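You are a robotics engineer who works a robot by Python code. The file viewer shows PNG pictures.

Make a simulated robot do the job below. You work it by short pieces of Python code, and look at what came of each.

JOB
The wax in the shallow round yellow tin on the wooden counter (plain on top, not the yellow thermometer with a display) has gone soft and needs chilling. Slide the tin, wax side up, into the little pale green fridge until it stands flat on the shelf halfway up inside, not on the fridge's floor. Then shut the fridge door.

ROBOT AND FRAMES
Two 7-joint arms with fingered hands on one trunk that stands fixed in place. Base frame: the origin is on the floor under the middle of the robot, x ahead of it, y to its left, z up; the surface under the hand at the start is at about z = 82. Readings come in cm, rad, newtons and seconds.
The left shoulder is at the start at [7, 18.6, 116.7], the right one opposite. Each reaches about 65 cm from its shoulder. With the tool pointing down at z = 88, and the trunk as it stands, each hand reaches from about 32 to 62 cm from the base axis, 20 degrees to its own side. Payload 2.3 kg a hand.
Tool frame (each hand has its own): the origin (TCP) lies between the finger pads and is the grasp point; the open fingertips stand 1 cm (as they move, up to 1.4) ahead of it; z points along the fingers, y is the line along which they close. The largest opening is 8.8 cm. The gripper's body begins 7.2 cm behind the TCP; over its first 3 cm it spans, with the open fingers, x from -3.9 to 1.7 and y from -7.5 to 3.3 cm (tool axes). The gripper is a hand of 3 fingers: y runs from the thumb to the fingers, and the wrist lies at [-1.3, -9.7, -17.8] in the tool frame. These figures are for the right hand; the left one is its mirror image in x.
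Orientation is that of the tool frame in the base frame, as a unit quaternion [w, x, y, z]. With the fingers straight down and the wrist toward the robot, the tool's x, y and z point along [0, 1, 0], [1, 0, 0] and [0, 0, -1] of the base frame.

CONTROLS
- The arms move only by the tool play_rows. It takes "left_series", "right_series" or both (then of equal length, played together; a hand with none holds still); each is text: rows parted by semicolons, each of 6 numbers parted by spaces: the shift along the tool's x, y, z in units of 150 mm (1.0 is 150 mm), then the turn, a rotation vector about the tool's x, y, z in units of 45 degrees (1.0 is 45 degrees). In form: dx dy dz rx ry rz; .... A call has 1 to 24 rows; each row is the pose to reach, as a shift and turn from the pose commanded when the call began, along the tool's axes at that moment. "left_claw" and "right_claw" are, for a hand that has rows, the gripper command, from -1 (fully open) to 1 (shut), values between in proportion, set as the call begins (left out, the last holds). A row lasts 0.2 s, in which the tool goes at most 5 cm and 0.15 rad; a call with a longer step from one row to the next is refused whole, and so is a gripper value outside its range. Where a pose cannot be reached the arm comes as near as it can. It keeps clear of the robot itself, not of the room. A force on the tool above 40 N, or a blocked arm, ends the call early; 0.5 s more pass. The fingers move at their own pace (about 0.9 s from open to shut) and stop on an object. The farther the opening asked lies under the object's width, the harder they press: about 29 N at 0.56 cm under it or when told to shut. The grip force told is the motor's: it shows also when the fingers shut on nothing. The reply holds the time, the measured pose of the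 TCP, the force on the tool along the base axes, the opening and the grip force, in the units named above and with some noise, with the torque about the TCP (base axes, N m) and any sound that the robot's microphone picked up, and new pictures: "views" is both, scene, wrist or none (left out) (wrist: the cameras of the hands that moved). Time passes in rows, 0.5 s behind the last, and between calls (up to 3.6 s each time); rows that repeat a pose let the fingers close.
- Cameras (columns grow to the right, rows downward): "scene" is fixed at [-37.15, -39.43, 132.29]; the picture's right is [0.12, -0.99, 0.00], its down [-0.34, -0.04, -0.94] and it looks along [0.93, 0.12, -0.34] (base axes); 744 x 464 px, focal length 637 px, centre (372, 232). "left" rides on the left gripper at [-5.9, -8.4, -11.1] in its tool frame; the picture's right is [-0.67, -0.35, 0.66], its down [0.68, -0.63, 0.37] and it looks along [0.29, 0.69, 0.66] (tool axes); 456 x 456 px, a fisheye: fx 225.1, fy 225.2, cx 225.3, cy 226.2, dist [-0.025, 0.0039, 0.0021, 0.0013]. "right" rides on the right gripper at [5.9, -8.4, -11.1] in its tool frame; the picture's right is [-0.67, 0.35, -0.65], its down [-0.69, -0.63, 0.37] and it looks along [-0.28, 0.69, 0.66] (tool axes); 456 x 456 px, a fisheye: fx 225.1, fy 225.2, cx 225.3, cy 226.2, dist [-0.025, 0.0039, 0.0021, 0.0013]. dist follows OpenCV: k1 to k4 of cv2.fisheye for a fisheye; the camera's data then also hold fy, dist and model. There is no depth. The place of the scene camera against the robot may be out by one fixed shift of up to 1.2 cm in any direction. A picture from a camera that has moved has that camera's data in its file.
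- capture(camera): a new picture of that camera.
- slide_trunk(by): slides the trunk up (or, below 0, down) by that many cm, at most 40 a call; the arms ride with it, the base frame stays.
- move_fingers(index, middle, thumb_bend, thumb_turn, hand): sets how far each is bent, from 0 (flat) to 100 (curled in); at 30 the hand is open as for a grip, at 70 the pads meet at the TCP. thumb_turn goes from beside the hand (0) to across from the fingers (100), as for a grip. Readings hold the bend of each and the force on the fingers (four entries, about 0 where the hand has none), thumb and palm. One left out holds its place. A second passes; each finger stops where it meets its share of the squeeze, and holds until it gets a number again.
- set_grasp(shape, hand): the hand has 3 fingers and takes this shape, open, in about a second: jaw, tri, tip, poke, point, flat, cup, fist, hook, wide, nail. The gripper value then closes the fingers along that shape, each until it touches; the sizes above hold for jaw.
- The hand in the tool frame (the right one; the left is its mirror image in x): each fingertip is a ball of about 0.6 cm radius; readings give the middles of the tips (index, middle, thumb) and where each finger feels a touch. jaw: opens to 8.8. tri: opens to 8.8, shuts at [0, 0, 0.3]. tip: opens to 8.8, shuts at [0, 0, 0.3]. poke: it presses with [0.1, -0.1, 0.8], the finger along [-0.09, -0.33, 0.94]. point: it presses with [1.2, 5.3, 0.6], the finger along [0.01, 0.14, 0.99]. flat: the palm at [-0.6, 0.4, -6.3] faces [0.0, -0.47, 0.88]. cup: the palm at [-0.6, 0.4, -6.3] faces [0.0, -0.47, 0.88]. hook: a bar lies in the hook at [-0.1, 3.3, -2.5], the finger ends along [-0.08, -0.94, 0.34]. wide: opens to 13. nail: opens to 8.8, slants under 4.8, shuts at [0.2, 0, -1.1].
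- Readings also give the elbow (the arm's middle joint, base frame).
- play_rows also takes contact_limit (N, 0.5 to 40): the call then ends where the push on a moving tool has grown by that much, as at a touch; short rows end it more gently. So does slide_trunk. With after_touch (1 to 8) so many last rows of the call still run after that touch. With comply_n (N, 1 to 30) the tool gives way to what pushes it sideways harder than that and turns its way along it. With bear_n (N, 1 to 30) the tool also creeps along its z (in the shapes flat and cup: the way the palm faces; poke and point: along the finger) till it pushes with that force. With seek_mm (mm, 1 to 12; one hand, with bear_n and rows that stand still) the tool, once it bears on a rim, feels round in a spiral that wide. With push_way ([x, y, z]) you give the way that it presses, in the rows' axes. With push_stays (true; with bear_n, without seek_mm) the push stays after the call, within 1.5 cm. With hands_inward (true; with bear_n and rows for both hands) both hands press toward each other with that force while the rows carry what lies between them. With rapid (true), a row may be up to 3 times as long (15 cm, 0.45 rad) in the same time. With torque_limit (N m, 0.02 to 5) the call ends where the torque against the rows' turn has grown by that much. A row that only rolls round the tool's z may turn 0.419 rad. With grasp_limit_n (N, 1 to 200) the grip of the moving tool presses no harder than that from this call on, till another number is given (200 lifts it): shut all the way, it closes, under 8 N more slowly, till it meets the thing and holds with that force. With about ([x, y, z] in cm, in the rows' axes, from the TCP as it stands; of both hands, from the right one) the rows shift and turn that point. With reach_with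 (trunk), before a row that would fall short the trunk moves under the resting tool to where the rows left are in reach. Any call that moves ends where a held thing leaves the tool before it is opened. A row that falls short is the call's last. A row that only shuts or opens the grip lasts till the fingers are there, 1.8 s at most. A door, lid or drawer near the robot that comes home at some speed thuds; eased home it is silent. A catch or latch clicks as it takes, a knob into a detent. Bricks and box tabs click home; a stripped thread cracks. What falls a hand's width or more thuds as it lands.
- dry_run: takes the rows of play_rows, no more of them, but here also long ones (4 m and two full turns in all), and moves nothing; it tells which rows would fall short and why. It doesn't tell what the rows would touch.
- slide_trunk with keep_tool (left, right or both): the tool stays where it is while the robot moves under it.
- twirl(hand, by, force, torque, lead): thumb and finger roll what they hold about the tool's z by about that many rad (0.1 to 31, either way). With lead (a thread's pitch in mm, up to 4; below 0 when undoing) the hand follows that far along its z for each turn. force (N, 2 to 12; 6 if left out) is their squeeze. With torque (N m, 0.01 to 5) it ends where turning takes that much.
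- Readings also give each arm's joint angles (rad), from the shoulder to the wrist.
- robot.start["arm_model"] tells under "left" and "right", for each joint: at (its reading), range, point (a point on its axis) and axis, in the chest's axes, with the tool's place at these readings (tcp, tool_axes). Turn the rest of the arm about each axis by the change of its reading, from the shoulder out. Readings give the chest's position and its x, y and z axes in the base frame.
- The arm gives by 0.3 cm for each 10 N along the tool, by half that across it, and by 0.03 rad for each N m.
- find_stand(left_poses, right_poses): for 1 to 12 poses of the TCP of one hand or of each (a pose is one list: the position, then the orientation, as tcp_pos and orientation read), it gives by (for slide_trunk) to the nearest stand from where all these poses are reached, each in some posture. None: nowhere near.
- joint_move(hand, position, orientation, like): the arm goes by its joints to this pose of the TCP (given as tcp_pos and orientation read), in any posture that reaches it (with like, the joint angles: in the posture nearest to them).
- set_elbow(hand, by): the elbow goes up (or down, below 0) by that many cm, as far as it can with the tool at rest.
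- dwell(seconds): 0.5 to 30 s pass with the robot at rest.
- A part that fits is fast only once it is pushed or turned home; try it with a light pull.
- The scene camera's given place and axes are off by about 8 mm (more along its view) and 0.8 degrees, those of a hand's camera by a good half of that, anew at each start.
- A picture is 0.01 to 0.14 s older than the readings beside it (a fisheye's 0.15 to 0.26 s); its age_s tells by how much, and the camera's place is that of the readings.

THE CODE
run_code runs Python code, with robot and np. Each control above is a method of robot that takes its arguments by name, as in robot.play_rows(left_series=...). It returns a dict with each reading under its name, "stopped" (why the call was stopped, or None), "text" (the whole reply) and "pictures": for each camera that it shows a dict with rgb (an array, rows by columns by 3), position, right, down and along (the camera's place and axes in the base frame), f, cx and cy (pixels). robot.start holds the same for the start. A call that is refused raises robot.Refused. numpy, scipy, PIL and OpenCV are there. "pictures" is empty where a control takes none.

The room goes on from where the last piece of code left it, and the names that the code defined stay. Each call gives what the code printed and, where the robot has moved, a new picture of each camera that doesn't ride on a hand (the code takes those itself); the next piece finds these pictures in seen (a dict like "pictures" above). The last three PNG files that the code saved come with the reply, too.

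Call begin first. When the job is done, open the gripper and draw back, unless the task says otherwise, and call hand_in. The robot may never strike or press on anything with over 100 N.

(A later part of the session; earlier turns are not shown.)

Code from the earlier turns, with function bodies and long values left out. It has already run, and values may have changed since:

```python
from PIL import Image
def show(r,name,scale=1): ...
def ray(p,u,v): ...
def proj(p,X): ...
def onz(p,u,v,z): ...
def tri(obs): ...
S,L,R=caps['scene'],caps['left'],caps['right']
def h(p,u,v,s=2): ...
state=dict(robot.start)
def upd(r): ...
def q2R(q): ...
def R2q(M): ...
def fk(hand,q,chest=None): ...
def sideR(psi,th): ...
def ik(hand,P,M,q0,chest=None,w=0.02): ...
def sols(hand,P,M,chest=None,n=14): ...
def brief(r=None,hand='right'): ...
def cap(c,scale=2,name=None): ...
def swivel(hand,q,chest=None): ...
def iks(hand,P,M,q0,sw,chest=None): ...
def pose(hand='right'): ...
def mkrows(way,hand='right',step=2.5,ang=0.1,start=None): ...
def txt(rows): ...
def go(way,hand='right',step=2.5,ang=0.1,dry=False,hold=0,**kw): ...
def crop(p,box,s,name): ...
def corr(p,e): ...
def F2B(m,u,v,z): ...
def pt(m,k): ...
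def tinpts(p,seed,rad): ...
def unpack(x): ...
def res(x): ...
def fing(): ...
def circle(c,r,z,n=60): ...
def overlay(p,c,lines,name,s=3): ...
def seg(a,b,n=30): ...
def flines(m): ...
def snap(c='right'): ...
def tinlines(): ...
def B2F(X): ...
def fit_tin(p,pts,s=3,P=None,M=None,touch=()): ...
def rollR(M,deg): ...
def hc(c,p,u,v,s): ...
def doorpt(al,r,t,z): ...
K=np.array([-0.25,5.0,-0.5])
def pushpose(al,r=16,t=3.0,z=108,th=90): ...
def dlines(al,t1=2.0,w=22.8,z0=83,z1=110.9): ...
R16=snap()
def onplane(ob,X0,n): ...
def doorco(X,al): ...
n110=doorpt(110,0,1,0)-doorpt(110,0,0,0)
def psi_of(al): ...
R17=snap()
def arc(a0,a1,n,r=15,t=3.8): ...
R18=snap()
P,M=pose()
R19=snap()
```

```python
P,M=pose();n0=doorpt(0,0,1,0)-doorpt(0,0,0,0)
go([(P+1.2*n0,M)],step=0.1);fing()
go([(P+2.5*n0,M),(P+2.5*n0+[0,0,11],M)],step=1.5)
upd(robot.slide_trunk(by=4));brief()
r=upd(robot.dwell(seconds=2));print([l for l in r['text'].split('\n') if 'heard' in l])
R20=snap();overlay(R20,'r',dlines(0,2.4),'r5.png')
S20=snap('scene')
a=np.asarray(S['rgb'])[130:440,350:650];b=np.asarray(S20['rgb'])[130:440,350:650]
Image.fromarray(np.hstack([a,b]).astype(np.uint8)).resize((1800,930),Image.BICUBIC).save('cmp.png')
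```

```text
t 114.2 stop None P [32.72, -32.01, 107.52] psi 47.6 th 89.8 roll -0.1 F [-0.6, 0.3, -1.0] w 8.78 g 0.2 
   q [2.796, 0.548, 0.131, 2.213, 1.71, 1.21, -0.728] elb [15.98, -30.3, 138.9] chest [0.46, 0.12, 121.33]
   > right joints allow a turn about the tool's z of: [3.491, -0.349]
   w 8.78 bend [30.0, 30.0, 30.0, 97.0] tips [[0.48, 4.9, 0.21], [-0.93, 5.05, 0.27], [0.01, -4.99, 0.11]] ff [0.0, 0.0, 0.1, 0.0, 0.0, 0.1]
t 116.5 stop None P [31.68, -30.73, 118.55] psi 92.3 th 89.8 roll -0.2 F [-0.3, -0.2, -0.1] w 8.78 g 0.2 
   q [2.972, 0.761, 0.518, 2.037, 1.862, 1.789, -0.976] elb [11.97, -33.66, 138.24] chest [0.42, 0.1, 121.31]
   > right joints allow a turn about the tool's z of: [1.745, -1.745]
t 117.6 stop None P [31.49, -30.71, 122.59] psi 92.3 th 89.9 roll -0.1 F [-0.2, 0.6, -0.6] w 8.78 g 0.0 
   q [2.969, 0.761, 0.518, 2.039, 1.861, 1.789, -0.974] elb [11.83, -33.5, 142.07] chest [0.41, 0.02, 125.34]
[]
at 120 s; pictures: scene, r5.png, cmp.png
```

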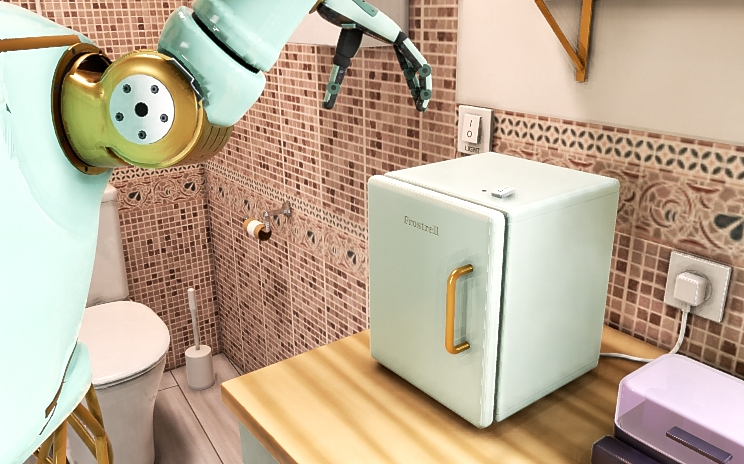

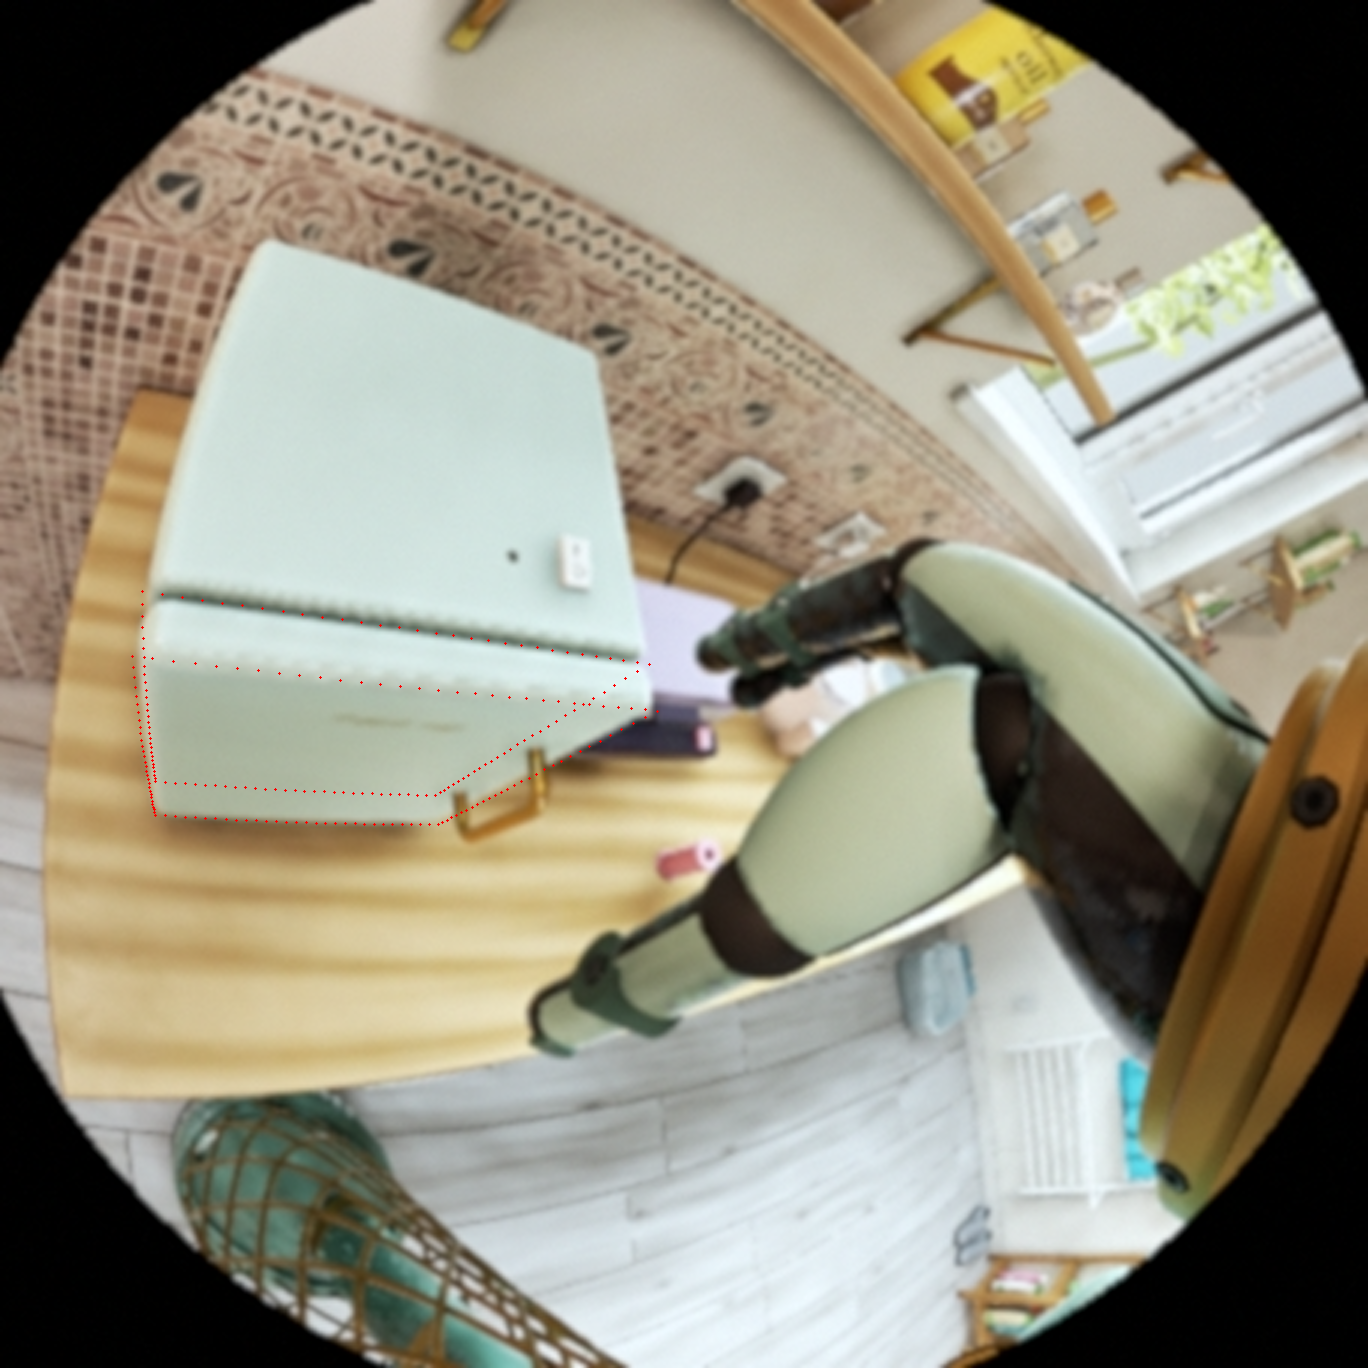

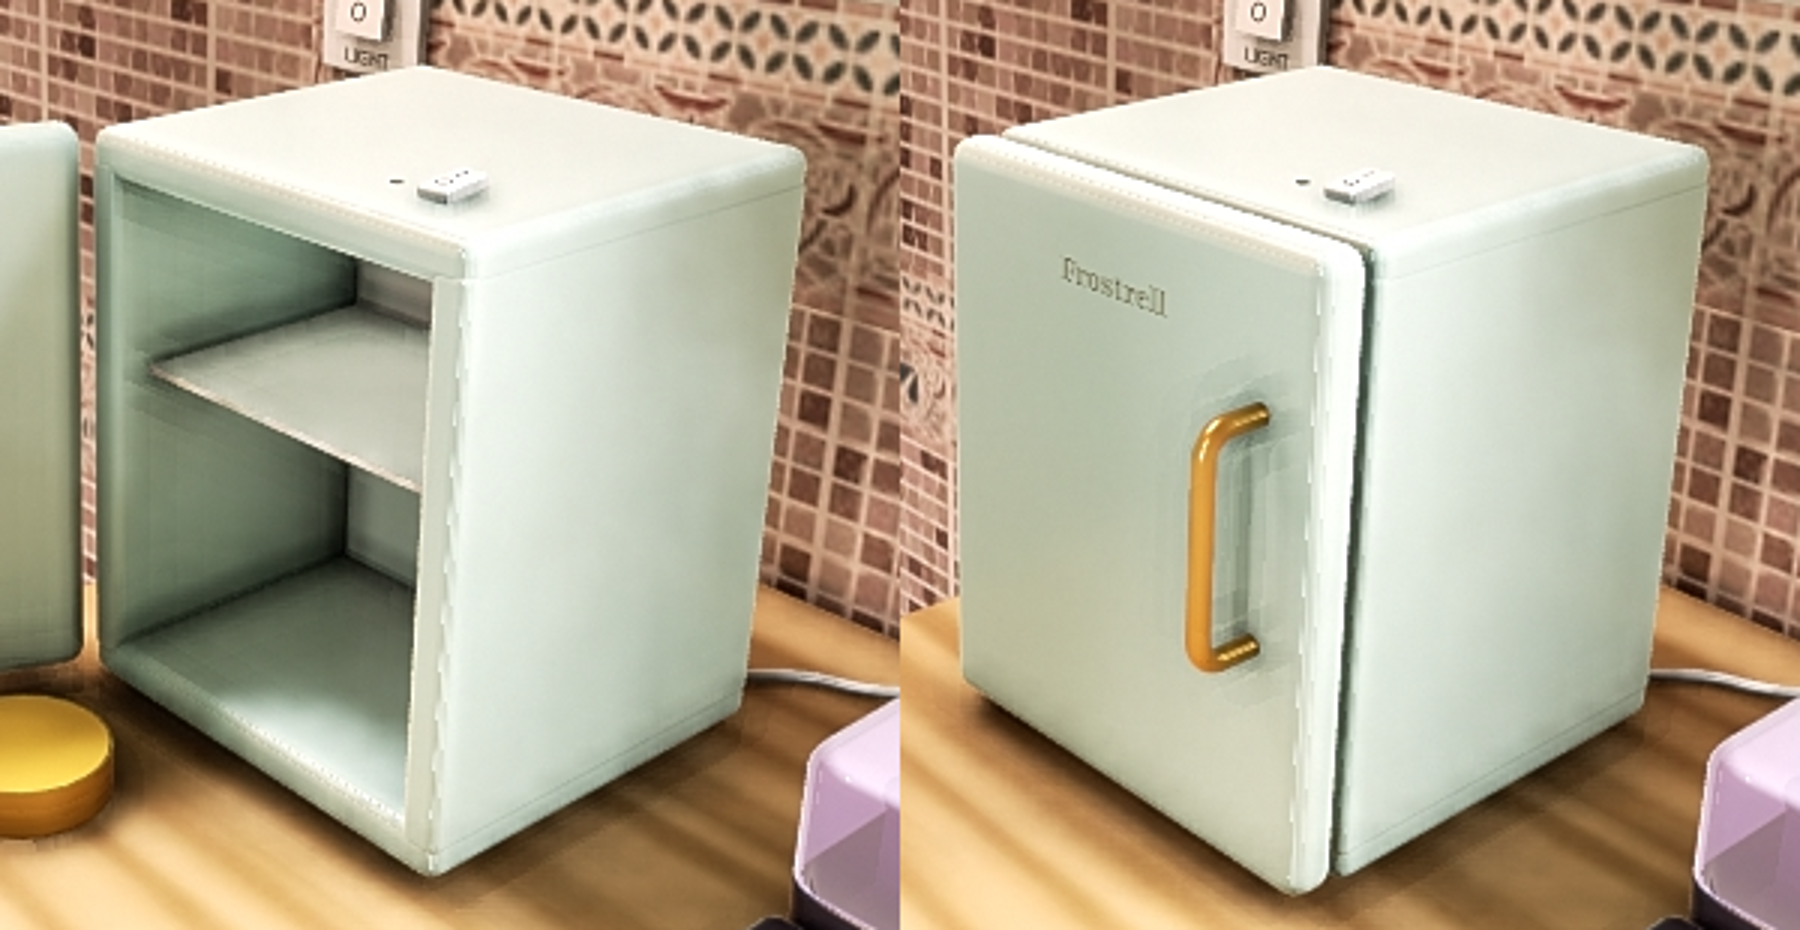

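Request:
hand_in()

```text
Handed in.
```

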